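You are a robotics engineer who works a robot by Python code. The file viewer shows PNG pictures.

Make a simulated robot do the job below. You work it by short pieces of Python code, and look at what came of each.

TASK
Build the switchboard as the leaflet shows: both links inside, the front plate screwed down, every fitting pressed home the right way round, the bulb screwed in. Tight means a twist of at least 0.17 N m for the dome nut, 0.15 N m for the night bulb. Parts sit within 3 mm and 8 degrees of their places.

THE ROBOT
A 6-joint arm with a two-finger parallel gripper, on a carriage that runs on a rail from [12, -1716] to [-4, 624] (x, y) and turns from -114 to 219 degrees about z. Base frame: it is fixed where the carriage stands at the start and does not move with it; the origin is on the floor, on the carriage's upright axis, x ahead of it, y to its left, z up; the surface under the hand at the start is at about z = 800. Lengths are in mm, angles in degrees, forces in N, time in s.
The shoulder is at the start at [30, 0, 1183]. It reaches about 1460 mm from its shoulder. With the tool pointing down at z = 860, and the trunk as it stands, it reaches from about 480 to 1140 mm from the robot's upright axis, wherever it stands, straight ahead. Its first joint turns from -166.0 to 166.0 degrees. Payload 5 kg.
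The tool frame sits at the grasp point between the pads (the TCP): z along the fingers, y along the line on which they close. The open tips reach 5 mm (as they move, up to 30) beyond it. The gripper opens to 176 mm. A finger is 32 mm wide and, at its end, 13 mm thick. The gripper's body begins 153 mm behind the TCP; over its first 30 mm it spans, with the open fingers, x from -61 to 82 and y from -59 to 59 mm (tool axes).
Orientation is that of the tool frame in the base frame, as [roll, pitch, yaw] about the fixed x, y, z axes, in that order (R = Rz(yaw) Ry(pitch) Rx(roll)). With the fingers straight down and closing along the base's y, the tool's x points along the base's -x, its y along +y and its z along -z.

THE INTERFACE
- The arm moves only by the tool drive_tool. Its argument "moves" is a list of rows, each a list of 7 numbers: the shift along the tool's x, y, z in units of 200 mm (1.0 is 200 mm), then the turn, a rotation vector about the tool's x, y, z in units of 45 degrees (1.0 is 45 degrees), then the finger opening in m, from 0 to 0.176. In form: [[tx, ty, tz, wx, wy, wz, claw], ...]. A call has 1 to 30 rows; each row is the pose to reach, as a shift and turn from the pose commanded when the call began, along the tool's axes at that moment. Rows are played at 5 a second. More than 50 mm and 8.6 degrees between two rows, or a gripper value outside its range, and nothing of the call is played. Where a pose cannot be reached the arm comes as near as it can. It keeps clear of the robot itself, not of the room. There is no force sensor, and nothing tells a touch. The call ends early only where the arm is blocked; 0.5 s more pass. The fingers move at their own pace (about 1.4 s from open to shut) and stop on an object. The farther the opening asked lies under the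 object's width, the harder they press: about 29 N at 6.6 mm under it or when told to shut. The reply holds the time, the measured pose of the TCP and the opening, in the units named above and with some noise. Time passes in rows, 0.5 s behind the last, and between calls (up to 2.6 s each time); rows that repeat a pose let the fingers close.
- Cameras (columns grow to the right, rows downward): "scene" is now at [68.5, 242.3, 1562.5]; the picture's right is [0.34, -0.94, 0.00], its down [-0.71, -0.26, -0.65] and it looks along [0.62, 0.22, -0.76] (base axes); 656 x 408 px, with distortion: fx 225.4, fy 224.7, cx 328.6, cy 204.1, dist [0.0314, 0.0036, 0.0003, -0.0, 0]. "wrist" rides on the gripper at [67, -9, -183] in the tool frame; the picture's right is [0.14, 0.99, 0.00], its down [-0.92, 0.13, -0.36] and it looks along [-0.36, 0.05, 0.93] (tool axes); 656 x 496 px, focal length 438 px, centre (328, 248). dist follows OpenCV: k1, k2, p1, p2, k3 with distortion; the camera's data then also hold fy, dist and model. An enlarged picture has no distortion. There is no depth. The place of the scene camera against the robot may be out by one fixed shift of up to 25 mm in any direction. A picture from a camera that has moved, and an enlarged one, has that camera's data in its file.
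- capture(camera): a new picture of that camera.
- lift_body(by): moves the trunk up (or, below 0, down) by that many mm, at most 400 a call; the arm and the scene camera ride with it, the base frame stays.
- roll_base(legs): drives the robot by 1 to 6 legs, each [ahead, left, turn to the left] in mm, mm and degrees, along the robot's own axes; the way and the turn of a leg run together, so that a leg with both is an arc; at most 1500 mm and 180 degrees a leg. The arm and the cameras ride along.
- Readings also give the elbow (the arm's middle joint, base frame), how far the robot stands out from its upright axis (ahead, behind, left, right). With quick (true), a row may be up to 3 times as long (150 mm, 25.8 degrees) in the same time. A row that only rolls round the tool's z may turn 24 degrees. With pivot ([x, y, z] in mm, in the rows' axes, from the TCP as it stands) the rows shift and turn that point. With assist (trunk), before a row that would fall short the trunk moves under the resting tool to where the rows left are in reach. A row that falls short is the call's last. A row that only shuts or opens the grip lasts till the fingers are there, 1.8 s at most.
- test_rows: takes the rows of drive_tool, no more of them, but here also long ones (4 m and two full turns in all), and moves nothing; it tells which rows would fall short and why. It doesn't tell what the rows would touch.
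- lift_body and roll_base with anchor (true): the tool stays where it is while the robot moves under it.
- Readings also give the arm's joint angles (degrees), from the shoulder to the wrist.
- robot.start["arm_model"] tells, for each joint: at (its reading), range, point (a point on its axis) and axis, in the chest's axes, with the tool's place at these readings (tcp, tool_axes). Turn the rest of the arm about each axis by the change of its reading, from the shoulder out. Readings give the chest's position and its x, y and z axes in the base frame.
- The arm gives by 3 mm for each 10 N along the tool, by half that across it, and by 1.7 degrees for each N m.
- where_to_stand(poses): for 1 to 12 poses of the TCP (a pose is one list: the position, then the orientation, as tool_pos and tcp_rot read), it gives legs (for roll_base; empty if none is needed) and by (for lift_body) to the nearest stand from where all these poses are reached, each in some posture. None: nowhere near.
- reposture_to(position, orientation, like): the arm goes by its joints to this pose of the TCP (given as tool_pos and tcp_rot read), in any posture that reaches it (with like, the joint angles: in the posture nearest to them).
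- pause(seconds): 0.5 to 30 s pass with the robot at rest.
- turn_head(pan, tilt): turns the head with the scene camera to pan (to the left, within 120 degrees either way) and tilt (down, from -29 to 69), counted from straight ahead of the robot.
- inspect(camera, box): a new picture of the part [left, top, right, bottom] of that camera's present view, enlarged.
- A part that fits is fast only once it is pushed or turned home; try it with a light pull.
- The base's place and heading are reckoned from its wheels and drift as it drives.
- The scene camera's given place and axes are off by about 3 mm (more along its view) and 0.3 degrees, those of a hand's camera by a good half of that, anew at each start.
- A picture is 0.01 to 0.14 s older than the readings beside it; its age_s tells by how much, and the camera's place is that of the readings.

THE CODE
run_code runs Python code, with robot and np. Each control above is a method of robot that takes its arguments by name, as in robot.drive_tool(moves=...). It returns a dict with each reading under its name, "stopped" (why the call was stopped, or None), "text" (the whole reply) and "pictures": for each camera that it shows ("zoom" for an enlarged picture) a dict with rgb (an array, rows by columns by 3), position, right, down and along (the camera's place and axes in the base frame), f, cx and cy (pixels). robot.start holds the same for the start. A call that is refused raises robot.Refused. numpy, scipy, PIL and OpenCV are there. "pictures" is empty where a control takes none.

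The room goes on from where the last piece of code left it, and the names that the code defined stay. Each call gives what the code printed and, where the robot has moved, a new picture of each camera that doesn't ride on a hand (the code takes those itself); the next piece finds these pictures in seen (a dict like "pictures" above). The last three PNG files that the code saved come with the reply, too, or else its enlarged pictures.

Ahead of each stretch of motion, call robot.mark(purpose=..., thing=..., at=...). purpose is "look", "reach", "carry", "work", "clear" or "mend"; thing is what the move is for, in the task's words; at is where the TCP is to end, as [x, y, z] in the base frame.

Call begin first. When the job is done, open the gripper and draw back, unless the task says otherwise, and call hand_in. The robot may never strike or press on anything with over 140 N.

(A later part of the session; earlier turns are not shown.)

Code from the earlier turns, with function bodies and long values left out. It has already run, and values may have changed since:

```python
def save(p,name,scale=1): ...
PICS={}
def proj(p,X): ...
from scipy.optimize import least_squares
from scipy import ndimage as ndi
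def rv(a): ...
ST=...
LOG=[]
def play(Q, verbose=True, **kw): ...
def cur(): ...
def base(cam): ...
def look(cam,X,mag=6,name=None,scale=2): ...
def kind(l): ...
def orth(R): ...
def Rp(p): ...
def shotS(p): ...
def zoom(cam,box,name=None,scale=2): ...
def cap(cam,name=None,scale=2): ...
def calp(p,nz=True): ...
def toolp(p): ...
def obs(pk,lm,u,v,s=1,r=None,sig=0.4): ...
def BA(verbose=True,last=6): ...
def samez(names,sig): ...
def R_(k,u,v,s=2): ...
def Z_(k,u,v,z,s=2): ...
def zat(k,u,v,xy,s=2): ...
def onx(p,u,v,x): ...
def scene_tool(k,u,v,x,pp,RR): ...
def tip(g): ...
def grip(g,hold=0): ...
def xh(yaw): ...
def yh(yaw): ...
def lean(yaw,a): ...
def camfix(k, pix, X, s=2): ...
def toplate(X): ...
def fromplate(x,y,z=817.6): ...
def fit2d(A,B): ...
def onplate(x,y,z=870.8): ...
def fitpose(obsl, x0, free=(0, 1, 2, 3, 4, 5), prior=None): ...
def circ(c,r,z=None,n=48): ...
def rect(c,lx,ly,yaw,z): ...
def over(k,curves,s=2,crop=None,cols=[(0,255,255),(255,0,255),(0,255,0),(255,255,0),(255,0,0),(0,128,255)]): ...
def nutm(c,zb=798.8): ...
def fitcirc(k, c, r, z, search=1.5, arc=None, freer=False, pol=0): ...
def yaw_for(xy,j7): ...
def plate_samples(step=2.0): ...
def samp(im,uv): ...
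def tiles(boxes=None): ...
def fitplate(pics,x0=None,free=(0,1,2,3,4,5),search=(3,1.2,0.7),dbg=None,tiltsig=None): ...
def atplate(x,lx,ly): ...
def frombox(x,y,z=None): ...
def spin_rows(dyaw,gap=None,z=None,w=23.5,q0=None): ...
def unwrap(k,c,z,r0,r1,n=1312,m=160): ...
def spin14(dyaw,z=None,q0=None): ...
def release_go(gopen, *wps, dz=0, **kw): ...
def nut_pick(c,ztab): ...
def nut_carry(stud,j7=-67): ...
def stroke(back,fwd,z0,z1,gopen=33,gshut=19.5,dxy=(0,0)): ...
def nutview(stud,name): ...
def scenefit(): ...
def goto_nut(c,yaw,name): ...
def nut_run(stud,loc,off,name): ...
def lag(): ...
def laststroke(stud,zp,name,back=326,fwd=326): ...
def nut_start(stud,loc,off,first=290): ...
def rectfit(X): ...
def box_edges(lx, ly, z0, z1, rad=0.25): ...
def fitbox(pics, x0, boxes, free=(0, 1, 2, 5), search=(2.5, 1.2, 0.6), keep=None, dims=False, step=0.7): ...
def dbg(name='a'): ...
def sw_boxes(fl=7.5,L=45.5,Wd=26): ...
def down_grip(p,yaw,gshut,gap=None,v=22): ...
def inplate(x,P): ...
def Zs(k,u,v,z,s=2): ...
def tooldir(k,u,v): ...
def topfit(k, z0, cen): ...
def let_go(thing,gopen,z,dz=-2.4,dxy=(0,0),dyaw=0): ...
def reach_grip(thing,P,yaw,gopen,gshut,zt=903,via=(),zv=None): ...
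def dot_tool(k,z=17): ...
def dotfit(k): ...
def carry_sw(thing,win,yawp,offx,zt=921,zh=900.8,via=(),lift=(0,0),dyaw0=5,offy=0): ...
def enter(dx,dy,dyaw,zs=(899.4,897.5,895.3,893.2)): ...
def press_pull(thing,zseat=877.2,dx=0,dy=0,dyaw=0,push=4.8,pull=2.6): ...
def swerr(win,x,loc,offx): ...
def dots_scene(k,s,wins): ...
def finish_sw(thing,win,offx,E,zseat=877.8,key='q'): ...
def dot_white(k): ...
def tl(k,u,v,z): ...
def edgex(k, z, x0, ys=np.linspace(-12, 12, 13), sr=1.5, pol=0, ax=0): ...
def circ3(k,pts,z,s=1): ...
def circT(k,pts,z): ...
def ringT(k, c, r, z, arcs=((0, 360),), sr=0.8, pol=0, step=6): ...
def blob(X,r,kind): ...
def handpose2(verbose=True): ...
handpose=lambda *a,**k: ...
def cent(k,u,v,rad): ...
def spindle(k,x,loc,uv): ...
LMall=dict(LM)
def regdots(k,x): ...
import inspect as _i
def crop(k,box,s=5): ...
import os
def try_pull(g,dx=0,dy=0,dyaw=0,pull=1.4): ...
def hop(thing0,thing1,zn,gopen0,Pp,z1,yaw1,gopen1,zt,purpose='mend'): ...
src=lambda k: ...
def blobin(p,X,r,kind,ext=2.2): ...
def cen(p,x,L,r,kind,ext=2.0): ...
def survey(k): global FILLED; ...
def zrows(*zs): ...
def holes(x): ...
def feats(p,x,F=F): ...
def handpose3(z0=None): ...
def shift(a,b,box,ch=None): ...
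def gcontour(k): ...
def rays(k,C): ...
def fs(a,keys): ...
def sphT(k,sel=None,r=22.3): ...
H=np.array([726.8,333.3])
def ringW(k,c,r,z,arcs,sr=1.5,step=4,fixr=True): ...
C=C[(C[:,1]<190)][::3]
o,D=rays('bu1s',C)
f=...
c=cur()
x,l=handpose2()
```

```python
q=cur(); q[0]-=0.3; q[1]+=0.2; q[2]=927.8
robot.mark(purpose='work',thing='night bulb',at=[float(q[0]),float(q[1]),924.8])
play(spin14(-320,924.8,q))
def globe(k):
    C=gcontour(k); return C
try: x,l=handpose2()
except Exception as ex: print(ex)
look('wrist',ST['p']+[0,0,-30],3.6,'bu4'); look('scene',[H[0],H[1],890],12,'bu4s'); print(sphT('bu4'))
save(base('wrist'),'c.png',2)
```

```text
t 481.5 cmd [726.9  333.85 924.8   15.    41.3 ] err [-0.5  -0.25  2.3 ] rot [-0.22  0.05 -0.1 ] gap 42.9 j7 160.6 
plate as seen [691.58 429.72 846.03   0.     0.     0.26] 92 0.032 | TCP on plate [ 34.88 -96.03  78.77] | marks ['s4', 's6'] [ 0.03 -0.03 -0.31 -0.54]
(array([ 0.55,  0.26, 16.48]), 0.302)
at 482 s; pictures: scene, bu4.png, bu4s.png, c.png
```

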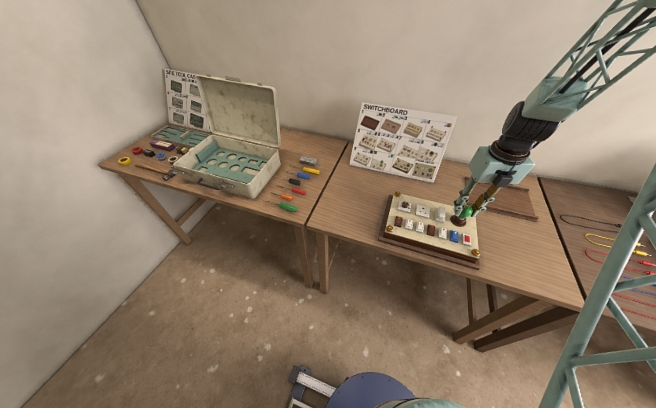

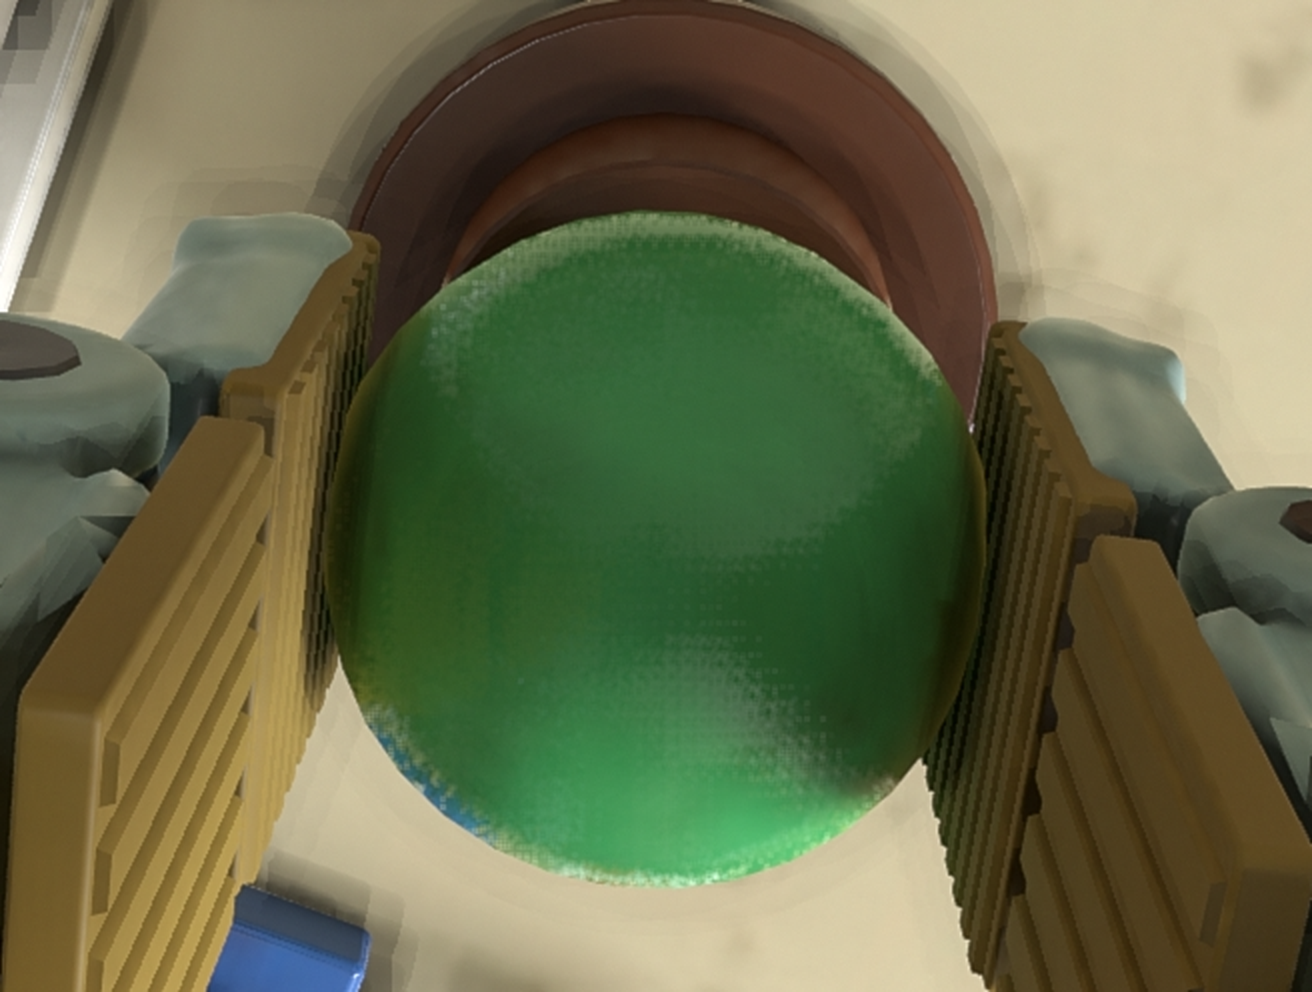

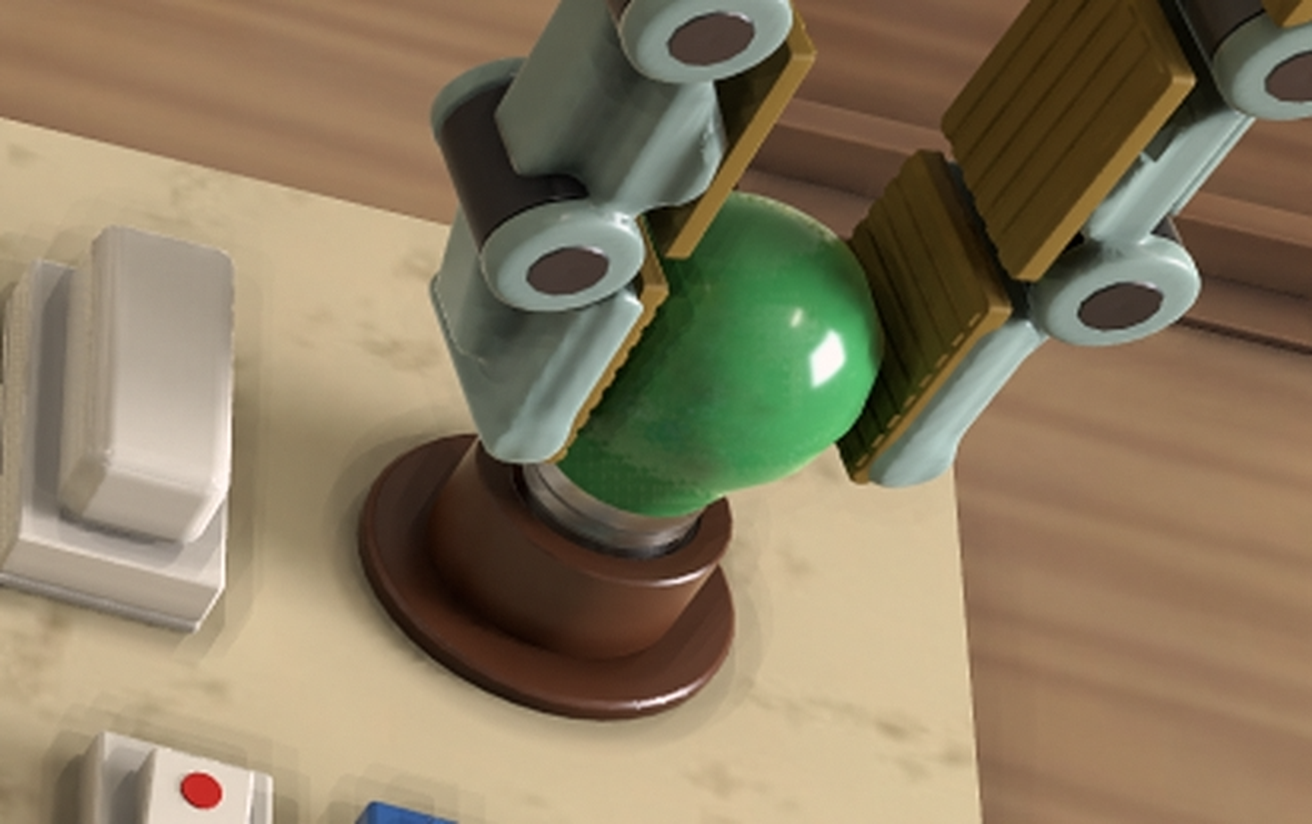

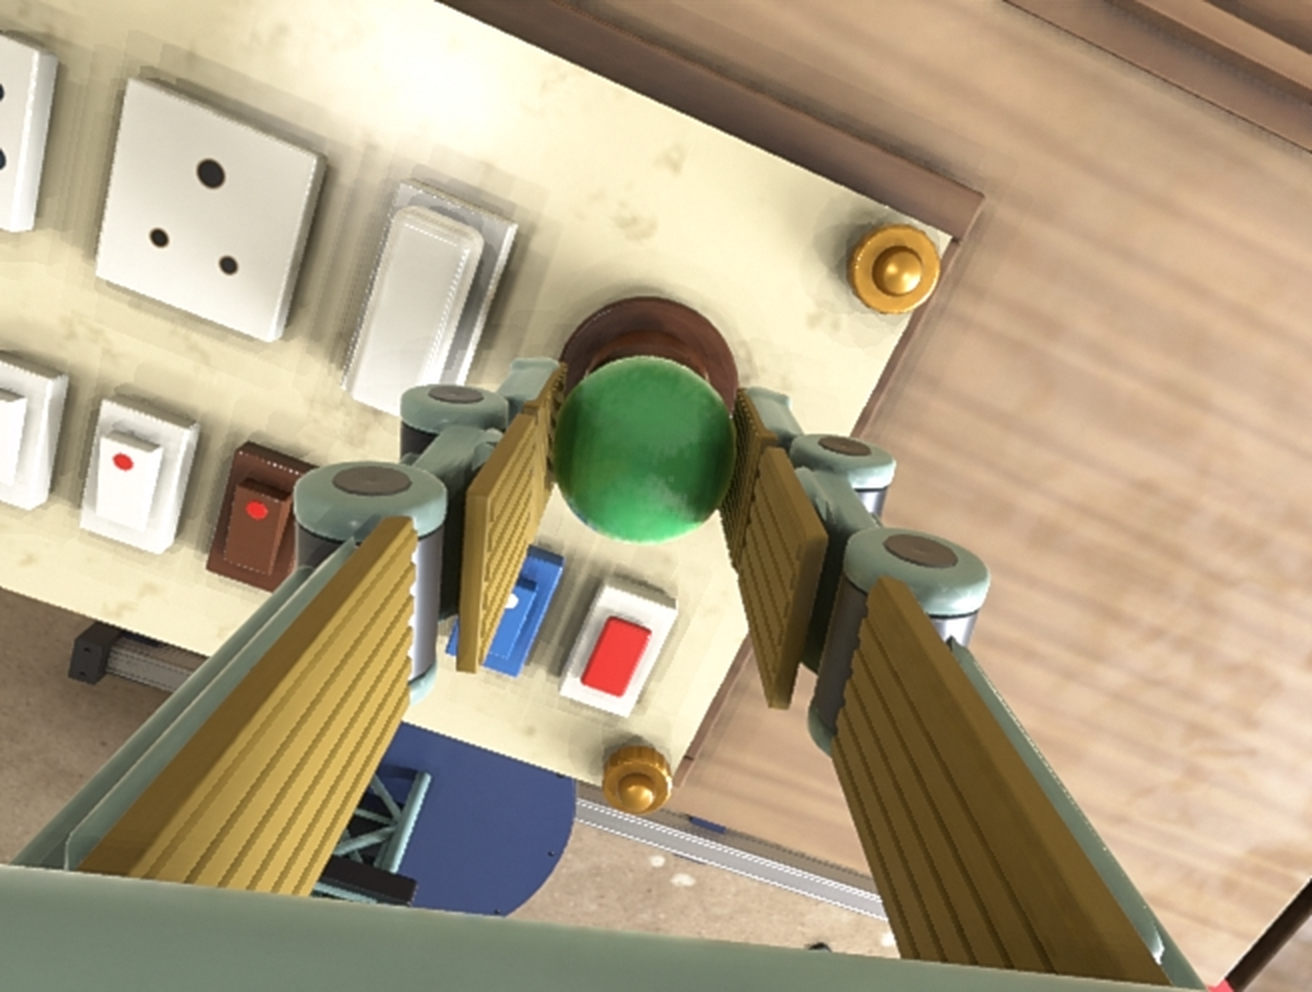

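```python
c=cur()
robot.mark(purpose='work',thing='night bulb',at=[float(c[0]),float(c[1]),920.7])
stroke(320,320,925.0,920.7,gopen=52,gshut=41.3,dxy=(0.1,-0.1))
LM={k:LMall[k] for k in ('s2','s3','s4')}
x,l=handpose2()
look('wrist',ST['p']+[0,0,-30],3.6,'bu5'); look('scene',[H[0],H[1],890],12,'bu5s'); print(sphT('bu5')); os.remove('bu5.png')
for nm,bx in (('cap edge',(300,243,345,266)),('globe',(395,110,445,150)),('flange',(178,225,215,320)),('carrier',(20,110,125,300))): print(nm,shift('bu4s','bu5s',bx))
```

```text
t 490.8 cmd [727.   333.75 920.7   15.    41.3 ] err [0.1  0.55 2.7 ] rot [-0.12  0.07 -0.2 ] gap 43.4 j7 160.5 
plate as seen [692.18 429.49 845.66   0.     0.     0.23] 89 0.026 | TCP on plate [ 34.43 -95.88  75.04] | marks ['s3', 's4'] [-0.29 -0.04 -0.01 -0.16]
(array([ 0.76,  0.  , 16.28]), 0.264)
cap edge [-0.42  0.01]
globe [0.05 0.27]
flange [0.03 0.36]
carrier [0.54 0.2 ]
at 491 s; pictures: scene, bu5s.png
```

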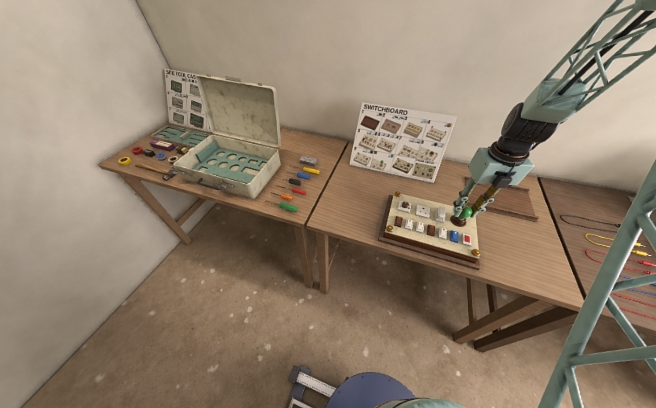

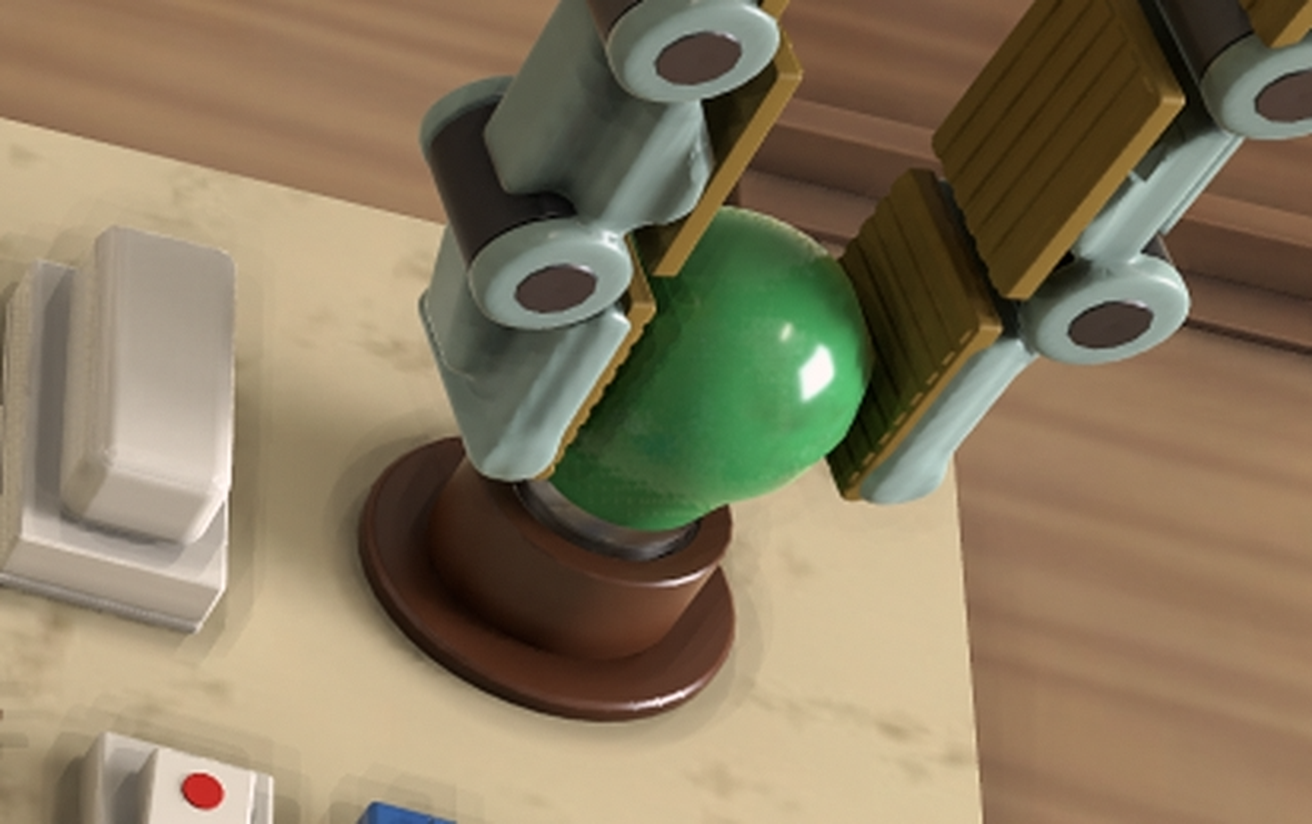

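```python
c=cur()
robot.mark(purpose='work',thing='night bulb',at=[float(c[0]),float(c[1]),919.8])
stroke(320,100,921.4,919.8,gopen=52,gshut=41.3,dxy=(0.2,0))
def state(name):
    global LM
    p=look('scene',[H[0],H[1],890],12); PICS[name]=p
    q=calp(p); im=np.asarray(p['rgb']).astype(np.float32)
    # green/cap boundary along the near side of the neck
    out=[]
    for a in np.radians(np.arange(170,215,5)):
        zs=np.arange(871.5,890,0.05); X=np.c_[np.full(len(zs),726.2+12.8*np.cos(a)),np.full(len(zs),333.3+12.8*np.sin(a)),zs]
        T=samp(im,proj(q,X)[None])[0]; g=ndi.gaussian_filter1d(T[:,1]-T[:,0],4,order=1); out.append(zs[np.argmax(g)])
    print(name,'neck z',np.round(np.median(out),2),np.round(out,1)); return p
def neck(k):
    p=PICS[k]; q=calp(p); im=np.asarray(p['rgb']).astype(np.float32); out=[]
    for a in np.radians(np.arange(170,215,5)):
        zs=np.arange(871.5,890,0.05); X=np.c_[np.full(len(zs),726.2+12.8*np.cos(a)),np.full(len(zs),333.3+12.8*np.sin(a)),zs]
        T=samp(im,proj(q,X)[None])[0]; g=ndi.gaussian_filter1d(T[:,1]-T[:,0],4,order=1); out.append(zs[np.argmax(g)])
    return round(float(np.median(out)),2)
print([neck(k) for k in ('bu2s','bu3s','bu4s','bu5s')])
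save(state('bu6s'),'a.png',2); save(base('wrist'),'b.png',2)
LM=dict(LMall)
try: x,l=handpose2()
except Exception as ex: print('fit failed')
```

```text
t 497.8 cmd [727.2  333.75 919.8  235.    41.3 ] err [ 0.   -0.65  2.  ] rot [-0.28 -0.05 -0.6 ] gap 43.7 j7 -59.3 
[888.3, 884.95, 881.6, 878.25]
bu6s neck z 871.9 [871.8 871.8 871.8 881.5 875.6 872.3 879.  871.8 871.9]
plate as seen [691.53 429.49 846.56   0.     0.     0.66] 184 0.055 | TCP on plate [ 34.56 -96.15  73.24] | marks ['s6', 's5', 's4', 's3', 's2', 's1'] [-0.32  0.06 -0.29  0.07 -0.04 -0.09 -0.25 -0.01 -0.21  0.16 -0.24  0.08]
at 498 s; pictures: scene, a.png, b.png
```

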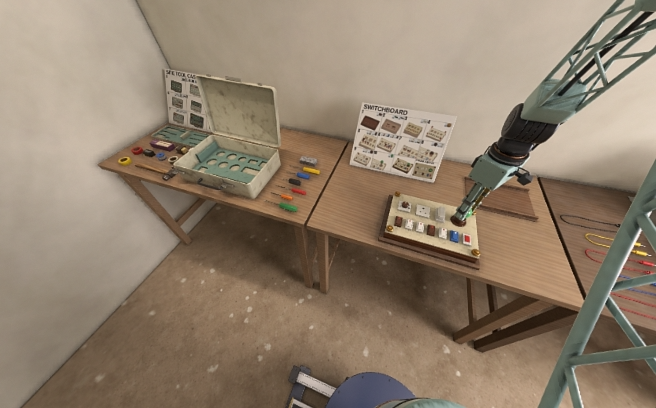

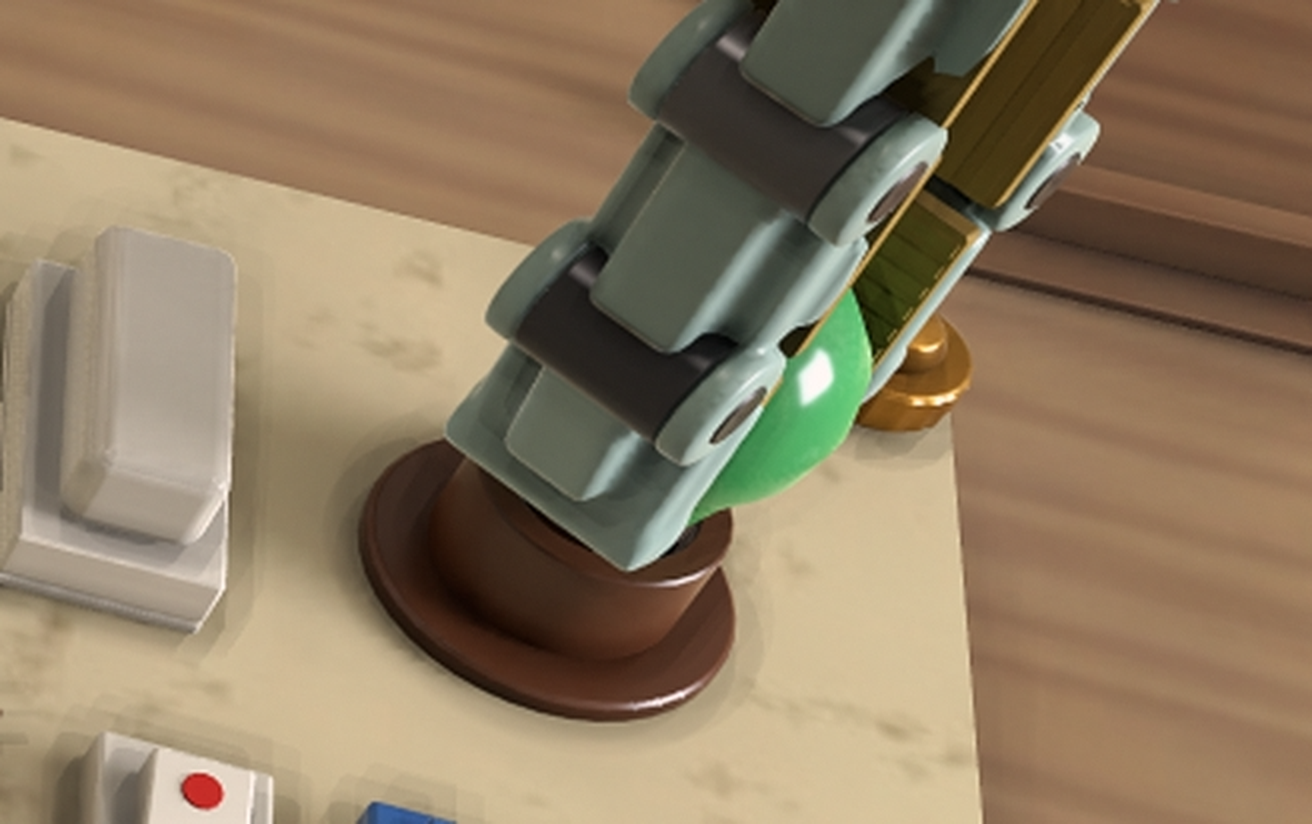

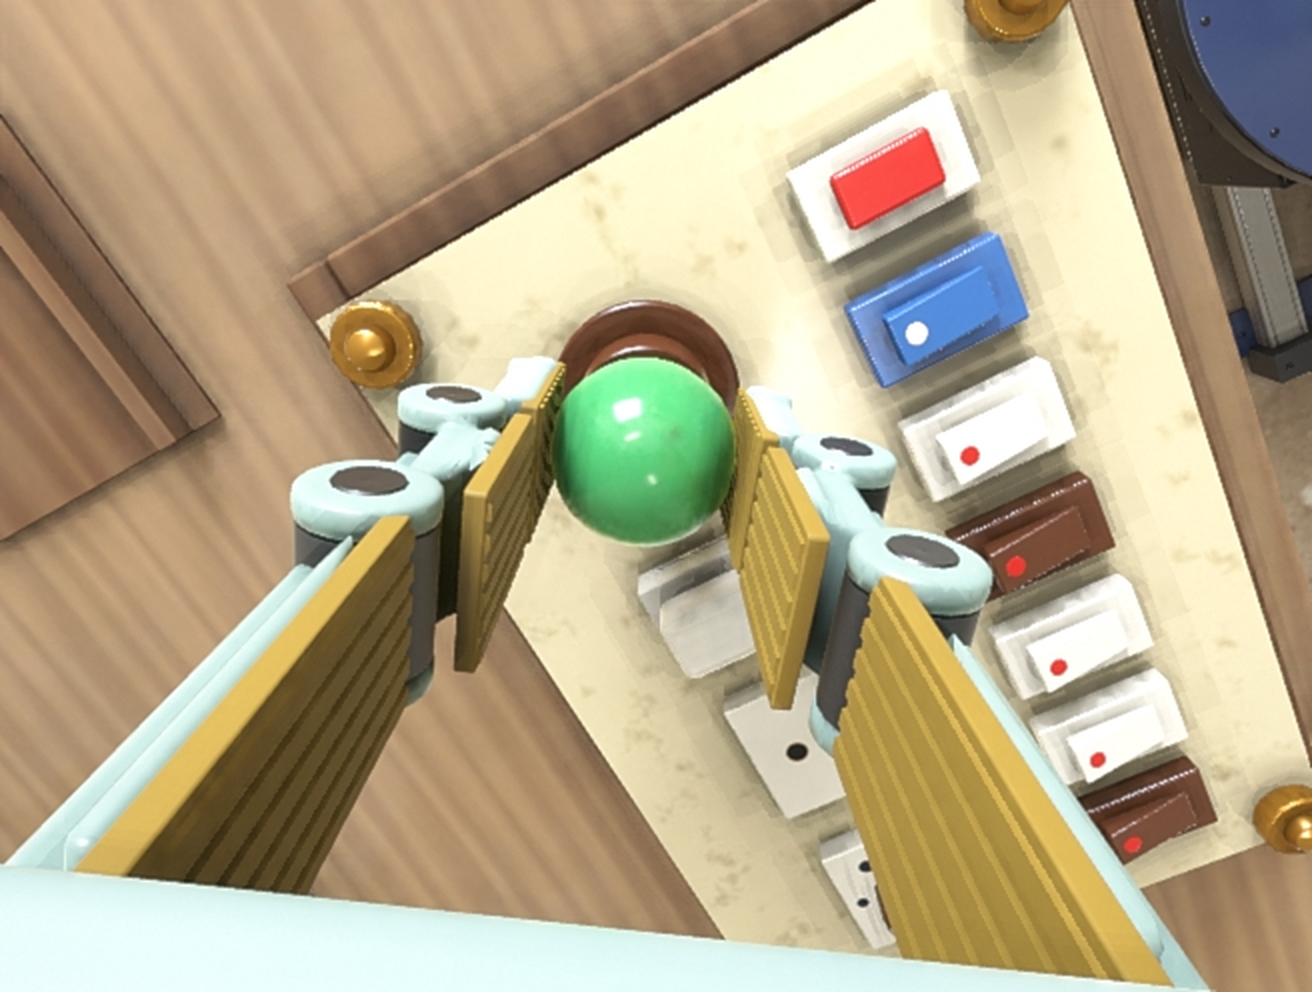

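```python
def turn(d,z,hold=1):
    Q=spin14(-d,z); return play(np.vstack([Q]+[Q[-1]]*hold))
def state2(name):
    PICS[name]=look('scene',[H[0],H[1],890],12); print('neck',neck(name))
    try: return handpose2()
    except Exception as ex: print('fit failed')
robot.mark(purpose='work',thing='night bulb',at=[float(ST['p'][0]),float(ST['p'][1]),918.8])
turn(80,918.8); r=state2('bu7s'); save(PICS['bu7s'],'a.png',2)
```

```text
t 499.0 cmd [727.2  333.75 918.8  155.    41.3 ] err [2.   0.35 1.  ] rot [-0.13 -0.05 -0.3 ] gap 43.7 j7 20.3 
neck 876.5
plate as seen [691.78 429.51 846.03   0.     0.     0.4 ] 81 0.016 | TCP on plate [ 34.75 -96.01  72.77] | marks ['s6', 's5'] [-0.08 -0.08 -0.06 -0.15]
at 499 s; pictures: scene, a.png
```

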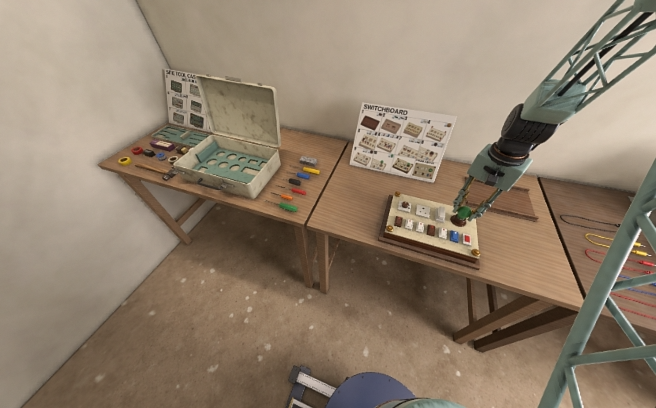

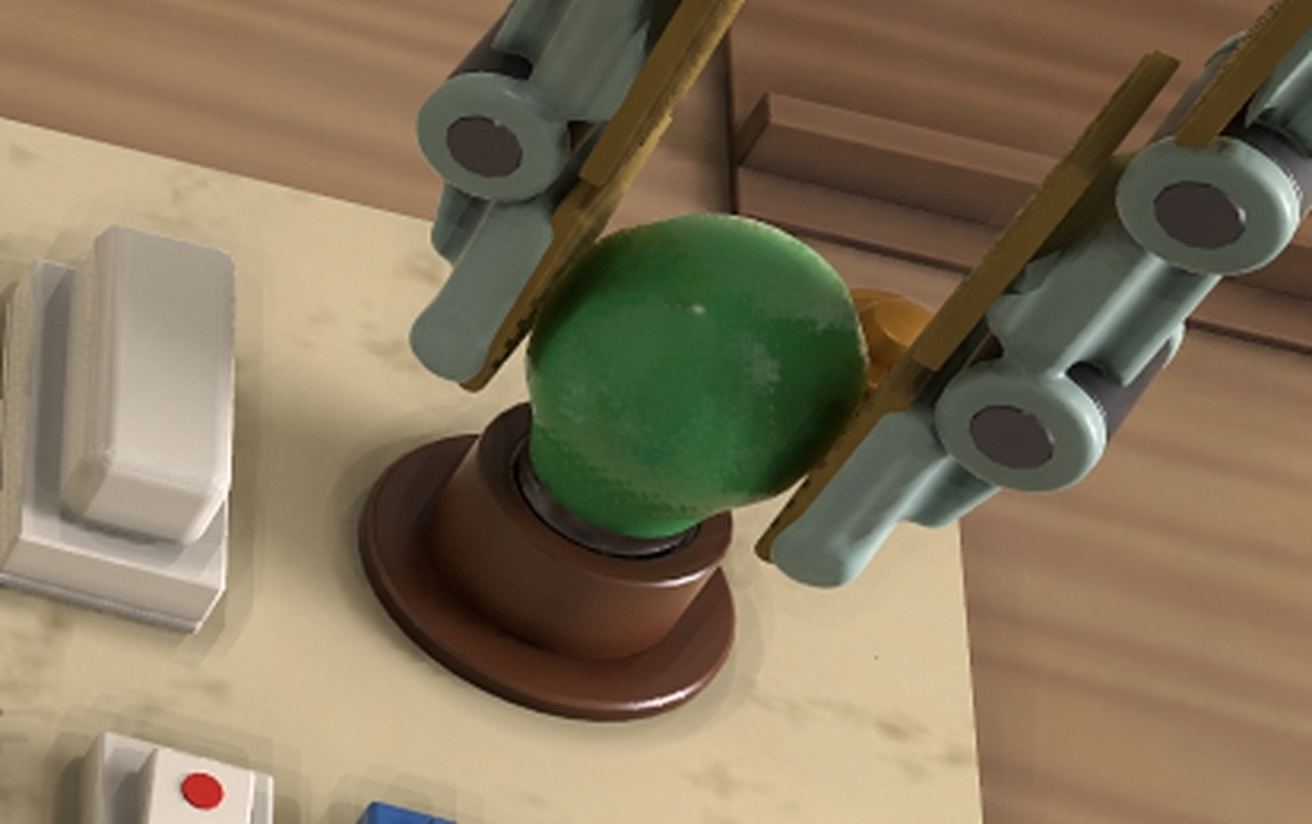

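```python
turn(70,918.0); r=state2('bu8s'); save(PICS['bu8s'],'a.png',2)
```

```text
t 500.3 cmd [727.2  333.75 918.    85.    41.3 ] err [ 1.2  -1.35  0.4 ] rot [-0.19  0.12 -0.2 ] gap 43.7 j7 90.4 
neck 872.0
plate as seen [691.43 429.14 845.29   0.     0.     0.36] 105 0.03 | TCP on plate [ 35.17 -95.61  72.71] | marks ['s6', 's5'] [-0.15  0.01 -0.09  0.14]
at 500 s; pictures: scene, a.png
```

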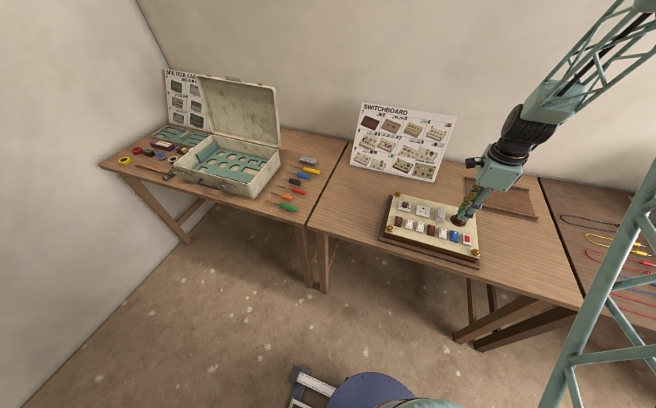

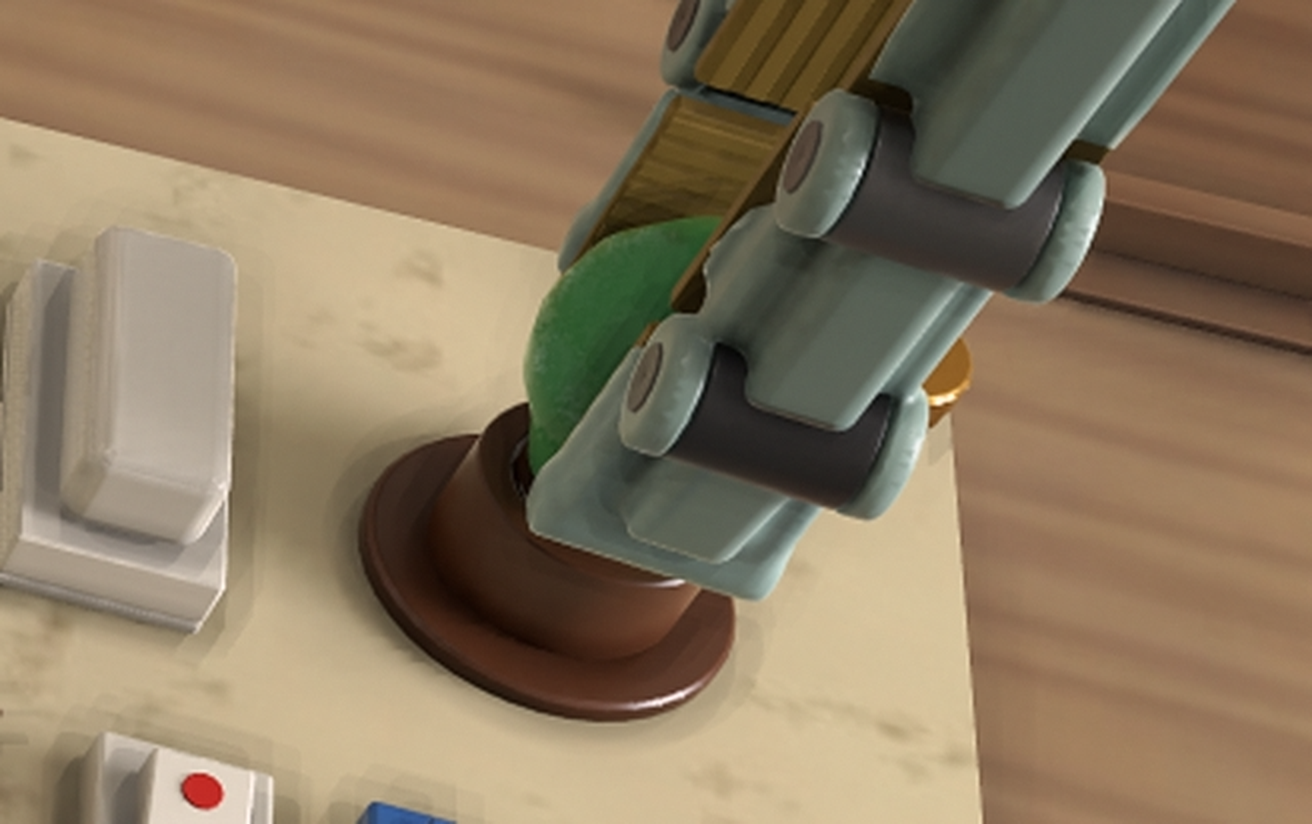

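```python
turn(70,917.5); LM={k:LMall[k] for k in ('s2','s3','s4')}; r=state2('bu9s'); save(PICS['bu9s'],'a.png',2)
```

```text
t 501.6 cmd [727.2  333.75 917.5   15.    41.3 ] err [ 0.1  -1.15  0.3 ] rot [-0.12  0.07 -0.1 ] gap 42.7 j7 160.1 
neck 875.95
plate as seen [691.99 429.73 846.59   0.     0.     0.1 ] 94 0.036 | TCP on plate [ 35.04 -96.05  70.91] | marks ['s3', 's4'] [-0.07  0.06  0.15 -0.03]
at 502 s; pictures: scene, a.png
```

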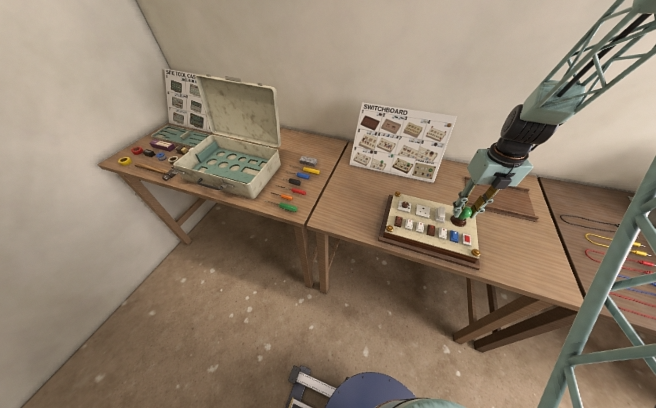

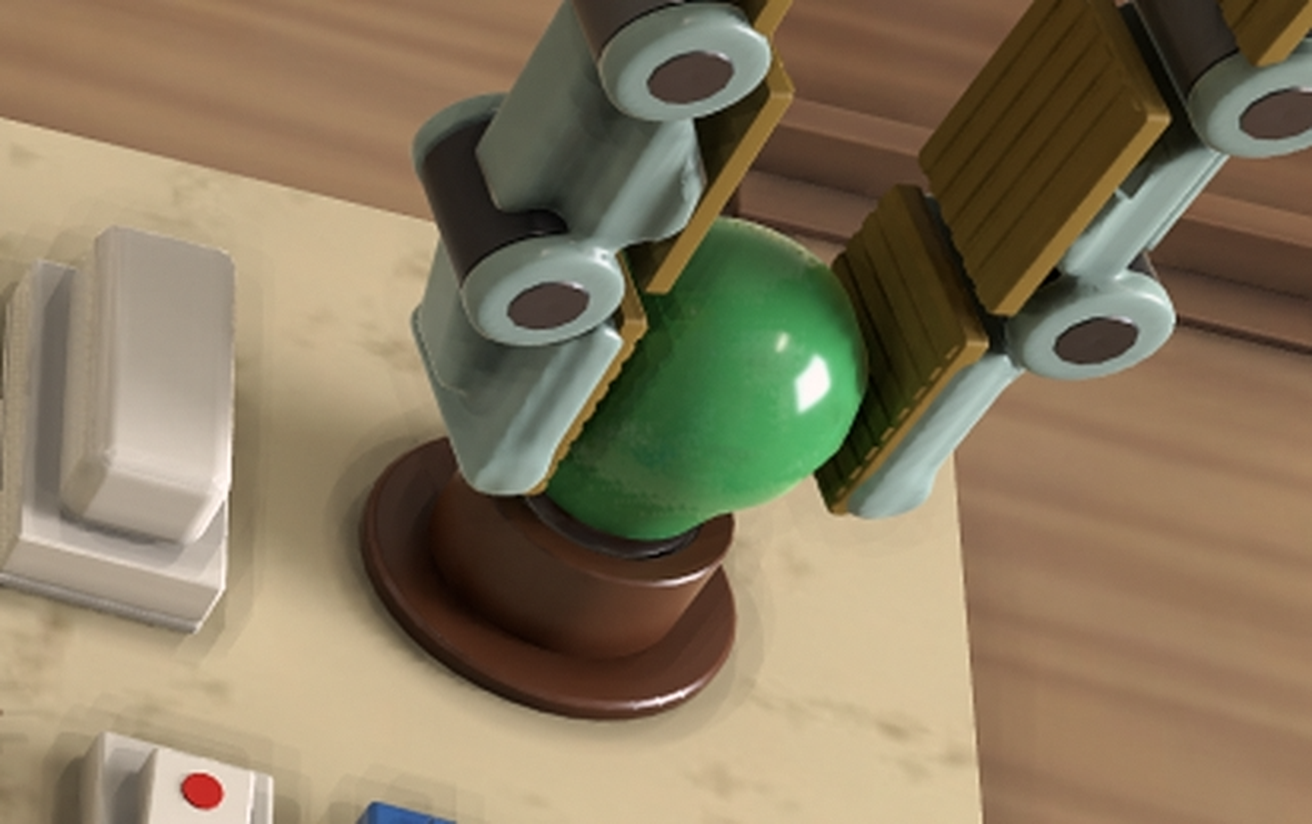

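```python
xa,la=r; ja=LOG[-1]['j'].copy()
grip(52); xb,lb=handpose2(); PICS['bu10s']=look('scene',[H[0],H[1],890],12); print('neck',neck('bu10s'),'spring-back deg',xb[5]-xa[5],LOG[-1]['j']-ja)
for nm,bx in (('flange',(178,225,215,320)),('carrier',(20,110,125,300))): print(nm,shift('bu9s','bu10s',bx))
save(PICS['bu10s'],'a.png',2)
```

```text
t 502.2 cmd [727.2  333.75 917.5   15.    52.  ] err [ 0.1  -1.15  0.4 ] rot [-0.12  0.07  0.  ] gap 52.2 j7 160.1 
plate as seen [692.09 429.71 846.45   0.     0.     0.05] 98 0.034 | TCP on plate [ 35.02 -95.99  71.05] | marks ['s3', 's4'] [-0.07  0.07  0.16 -0.03]
neck 875.6 spring-back deg -0.04785580159064491 [0. 0. 0. 0. 0. 0. 0.]
flange [-0.21  0.37]
carrier [0.03 0.03]
at 502 s; pictures: scene, a.png
```

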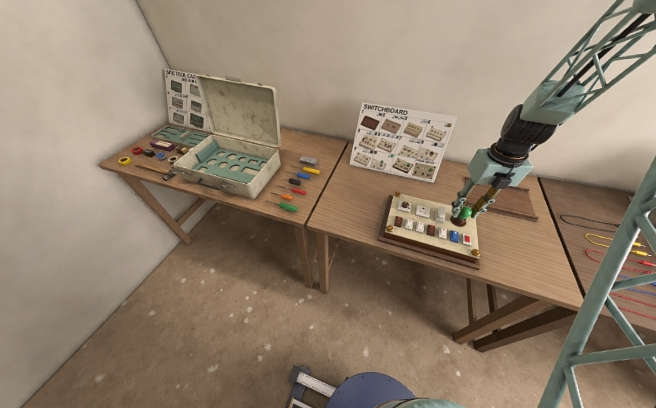

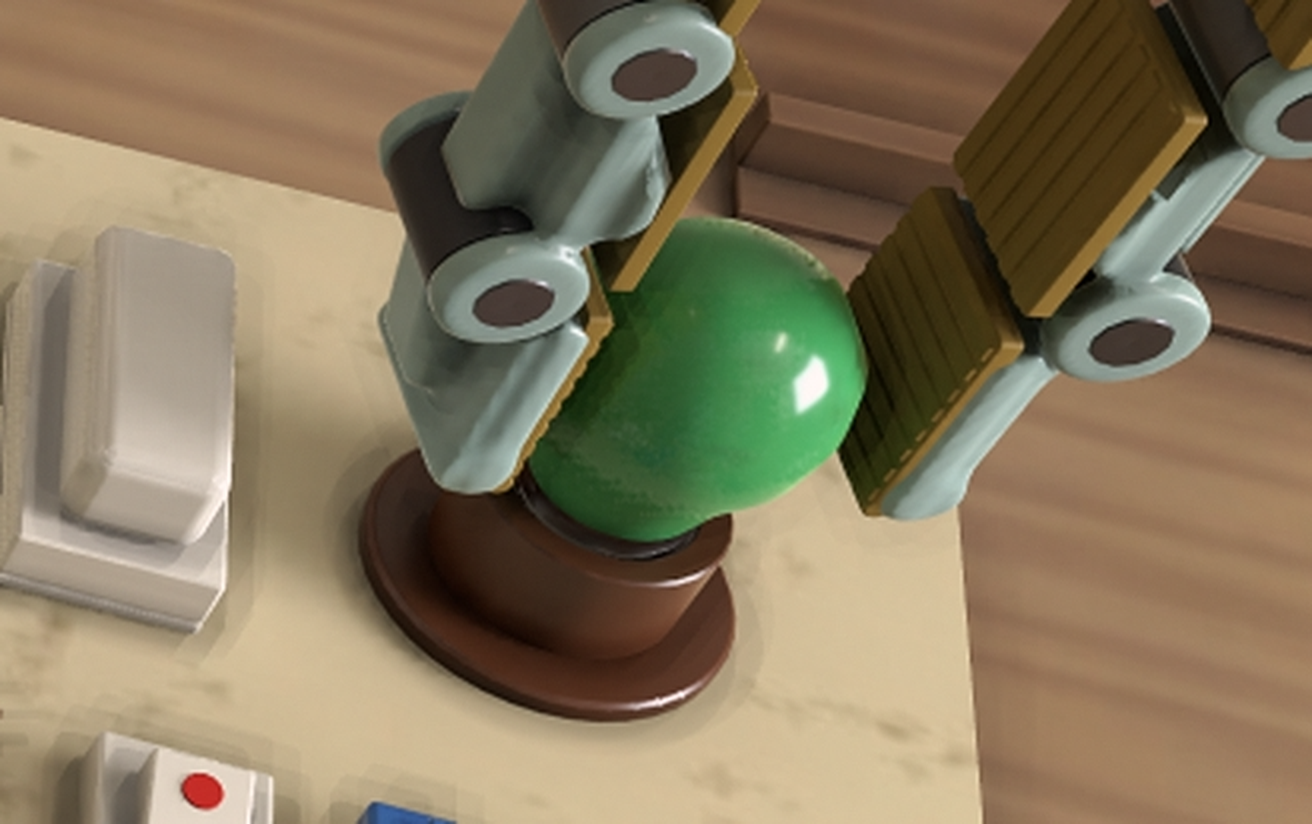

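```python
c=cur()
robot.mark(purpose='work',thing='night bulb',at=[float(c[0]),float(c[1]),918.4])
A=spin14(145,918.8); q=A[-1].copy(); q[4]=39.6
play(np.vstack([A,q]))
LM={k:LMall[k] for k in ('s5','s6')}
xa,la=state2('bt0'); 
def creep(steps,z):
    q=cur(); s=np.cumsum(steps); Q=np.tile(q,(len(s),1)); Q[:,3]-=s; Q[:,2]=q[2]+(z-q[2])*np.minimum(1,np.arange(1,len(s)+1)/2); return play(Q)
creep([4,6,5,3,1.5,0.7,0.3],918.3)
xb,lb=state2('bt1'); print('wind-up deg',xa[5]-xb[5],'N m',(xa[5]-xb[5])/1.7)
for nm,bx in (('flange',(178,225,215,320)),('carrier',(20,110,125,300))): print(nm,shift('bt0','bt1',bx))
save(PICS['bt1'],'a.png',2)
```

```text
t 505.1 cmd [727.2  333.75 918.8  160.    39.6 ] err [0.2  0.05 2.1 ] rot [-0.06  0.13  0.2 ] gap 43.3 j7 15.0 
neck 875.6
plate as seen [692.87 429.74 846.43   0.     0.     0.05] 77 0.012 | TCP on plate [ 34.24 -96.02  72.37] | marks ['s5', 's6'] [-0.08 -0.2  -0.09 -0.12]
t 506.8 cmd [727.2  333.75 918.3  139.5   39.6 ] err [ 0.5  -0.35  0.8 ] rot [0.05 0.22 1.  ] gap 44.2 j7 34.6 
neck 875.6
plate as seen [694.42 430.03 846.54   0.     0.    -0.95] 85 0.028 | TCP on plate [ 34.37 -95.72  71.76] | marks ['s5', 's6'] [-0.06 -0.18 -0.09 -0.12]
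wind-up deg 1.0030010999086847 N m 0.5900006470051087
flange [-0.13  0.11]
carrier [-0.    0.02]
at 507 s; pictures: scene, a.png
```

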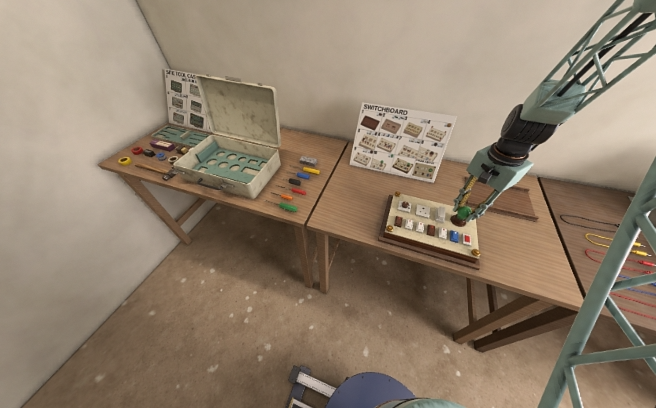

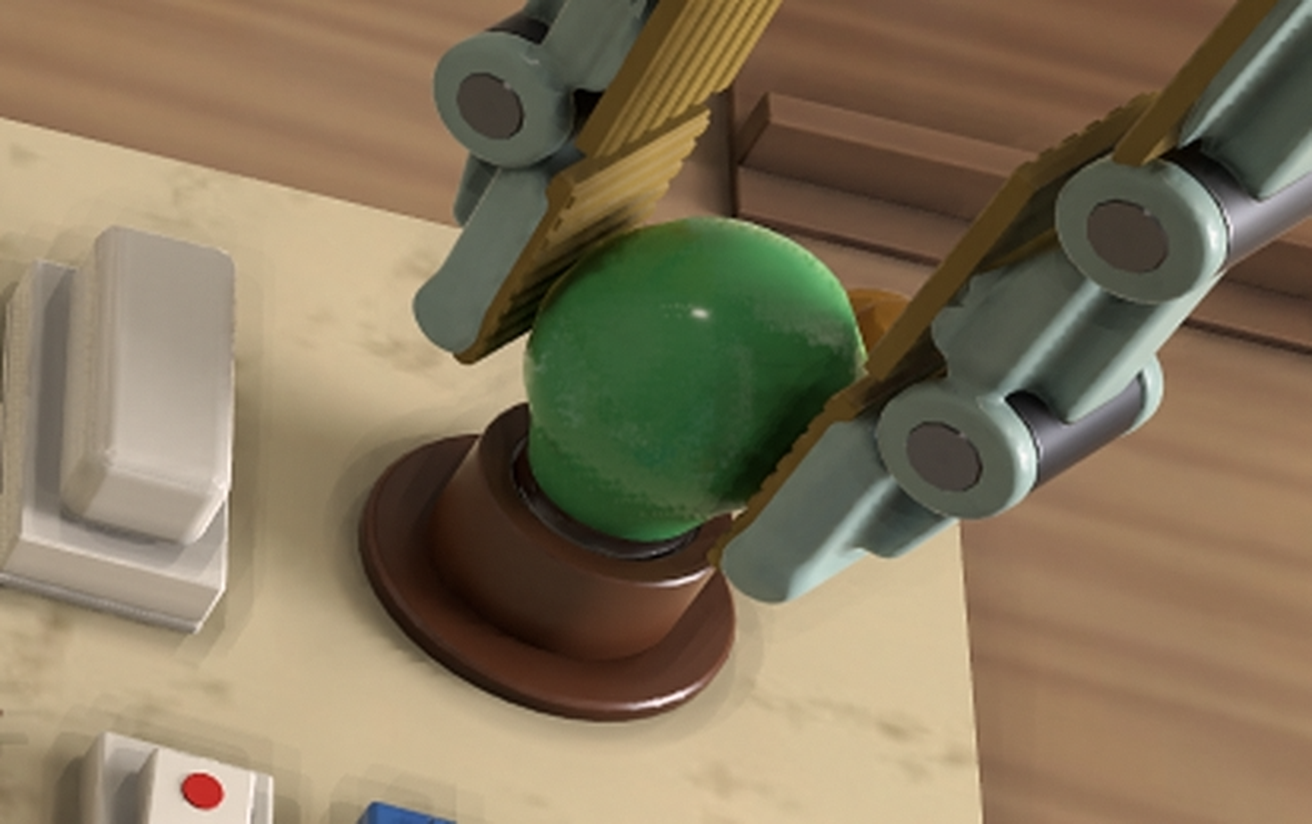

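```python
q=cur(); q[3]+=0.7; q1=q.copy(); q1[2]=919.3
robot.mark(purpose='work',thing='night bulb',at=[float(q[0]),float(q[1]),919.3])
play([q,q1,q1])
xc,lc=state2('bt2'); print('rise',lc[2]-lb[2],'real yaw change',0.7-(xc[5]-xb[5]))
for nm,bx in (('flange',(178,225,215,320)),('rim',(280,275,360,300)),('carrier',(20,110,125,300))): print(nm,shift('bt1','bt2',bx))
save(PICS['bt2'],'a.png',2)
```

```text
t 508.0 cmd [727.2  333.75 919.3  140.2   39.6 ] err [ 0.6  -0.25 -0.1 ] rot [-0.17  0.27  0.3 ] gap 44.2 j7 34.6 
neck 875.65
plate as seen [693.28 429.63 847.48   0.     0.    -0.26] 86 0.039 | TCP on plate [ 34.36 -95.72  71.82] | marks ['s5', 's6'] [-0.09 -0.2  -0.09 -0.16]
rise 0.06395468949493477 real yaw change 0.0151237027265414
flange [ 0.21 -0.  ]
rim [ 0.11 -0.  ]
carrier [0.05 0.01]
at 508 s; pictures: scene, a.png
```

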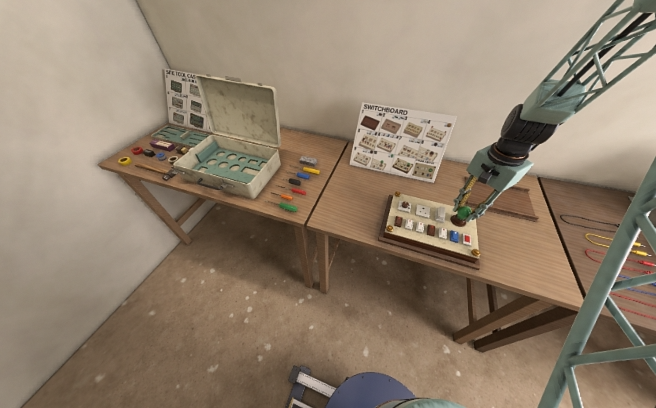

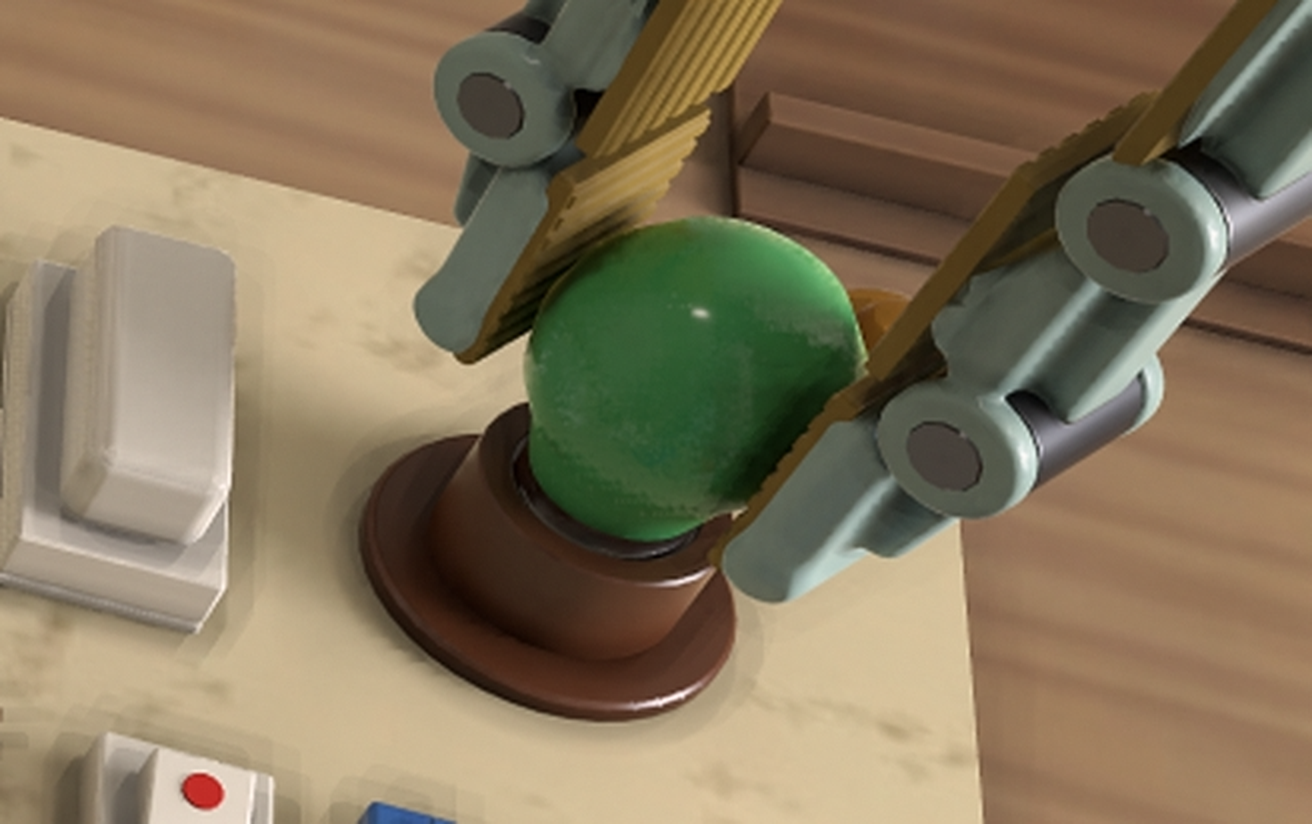

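```python
q=cur(); q[3]+=0.3
play([q,q])
xd,ld=state2('bt3'); print('rise',ld[2]-lb[2],'real yaw change',0.3-(xd[5]-xc[5]))
for k in ('bu2s','bu3s','bu4s','bu5s','bu7s','bu8s','bu9s','bu10s','bt0','bt1','bt2','bt3'):
    print(k,shift('bu1s',k,(178,245,300,365))-shift('bu1s',k,(20,110,125,300)))
```

```text
t 508.5 cmd [727.2  333.75 919.3  140.5   39.6 ] err [ 1.2  -0.15  1.5 ] rot [-0.09  0.2   0.2 ] gap 44.2 j7 34.5 
neck 877.0
plate as seen [693.13 429.61 846.25   0.     0.    -0.17] 85 0.029 | TCP on plate [ 34.36 -95.76  73.05] | marks ['s5', 's6'] [-0.09 -0.26 -0.1  -0.17]
rise 1.2866590968259146 real yaw change 0.20823039740757326
bu2s [-0.4  -0.18]
bu3s [ 0.   -0.01]
bu4s [0.37 0.07]
bu5s [-0.27  0.14]
bu7s [0.04 0.  ]
bu8s [-0.05 -0.03]
bu9s [ 0.1  -0.01]
bu10s [-0.29  0.07]
bt0 [ 0.05 -0.03]
bt1 [-0.05 -0.09]
bt2 [ 0.01 -0.03]
bt3 [ 0.11 -0.08]
at 509 s; pictures: scene, 1979_zoom.png, 1980_zoom.png, 1981_zoom.png
```

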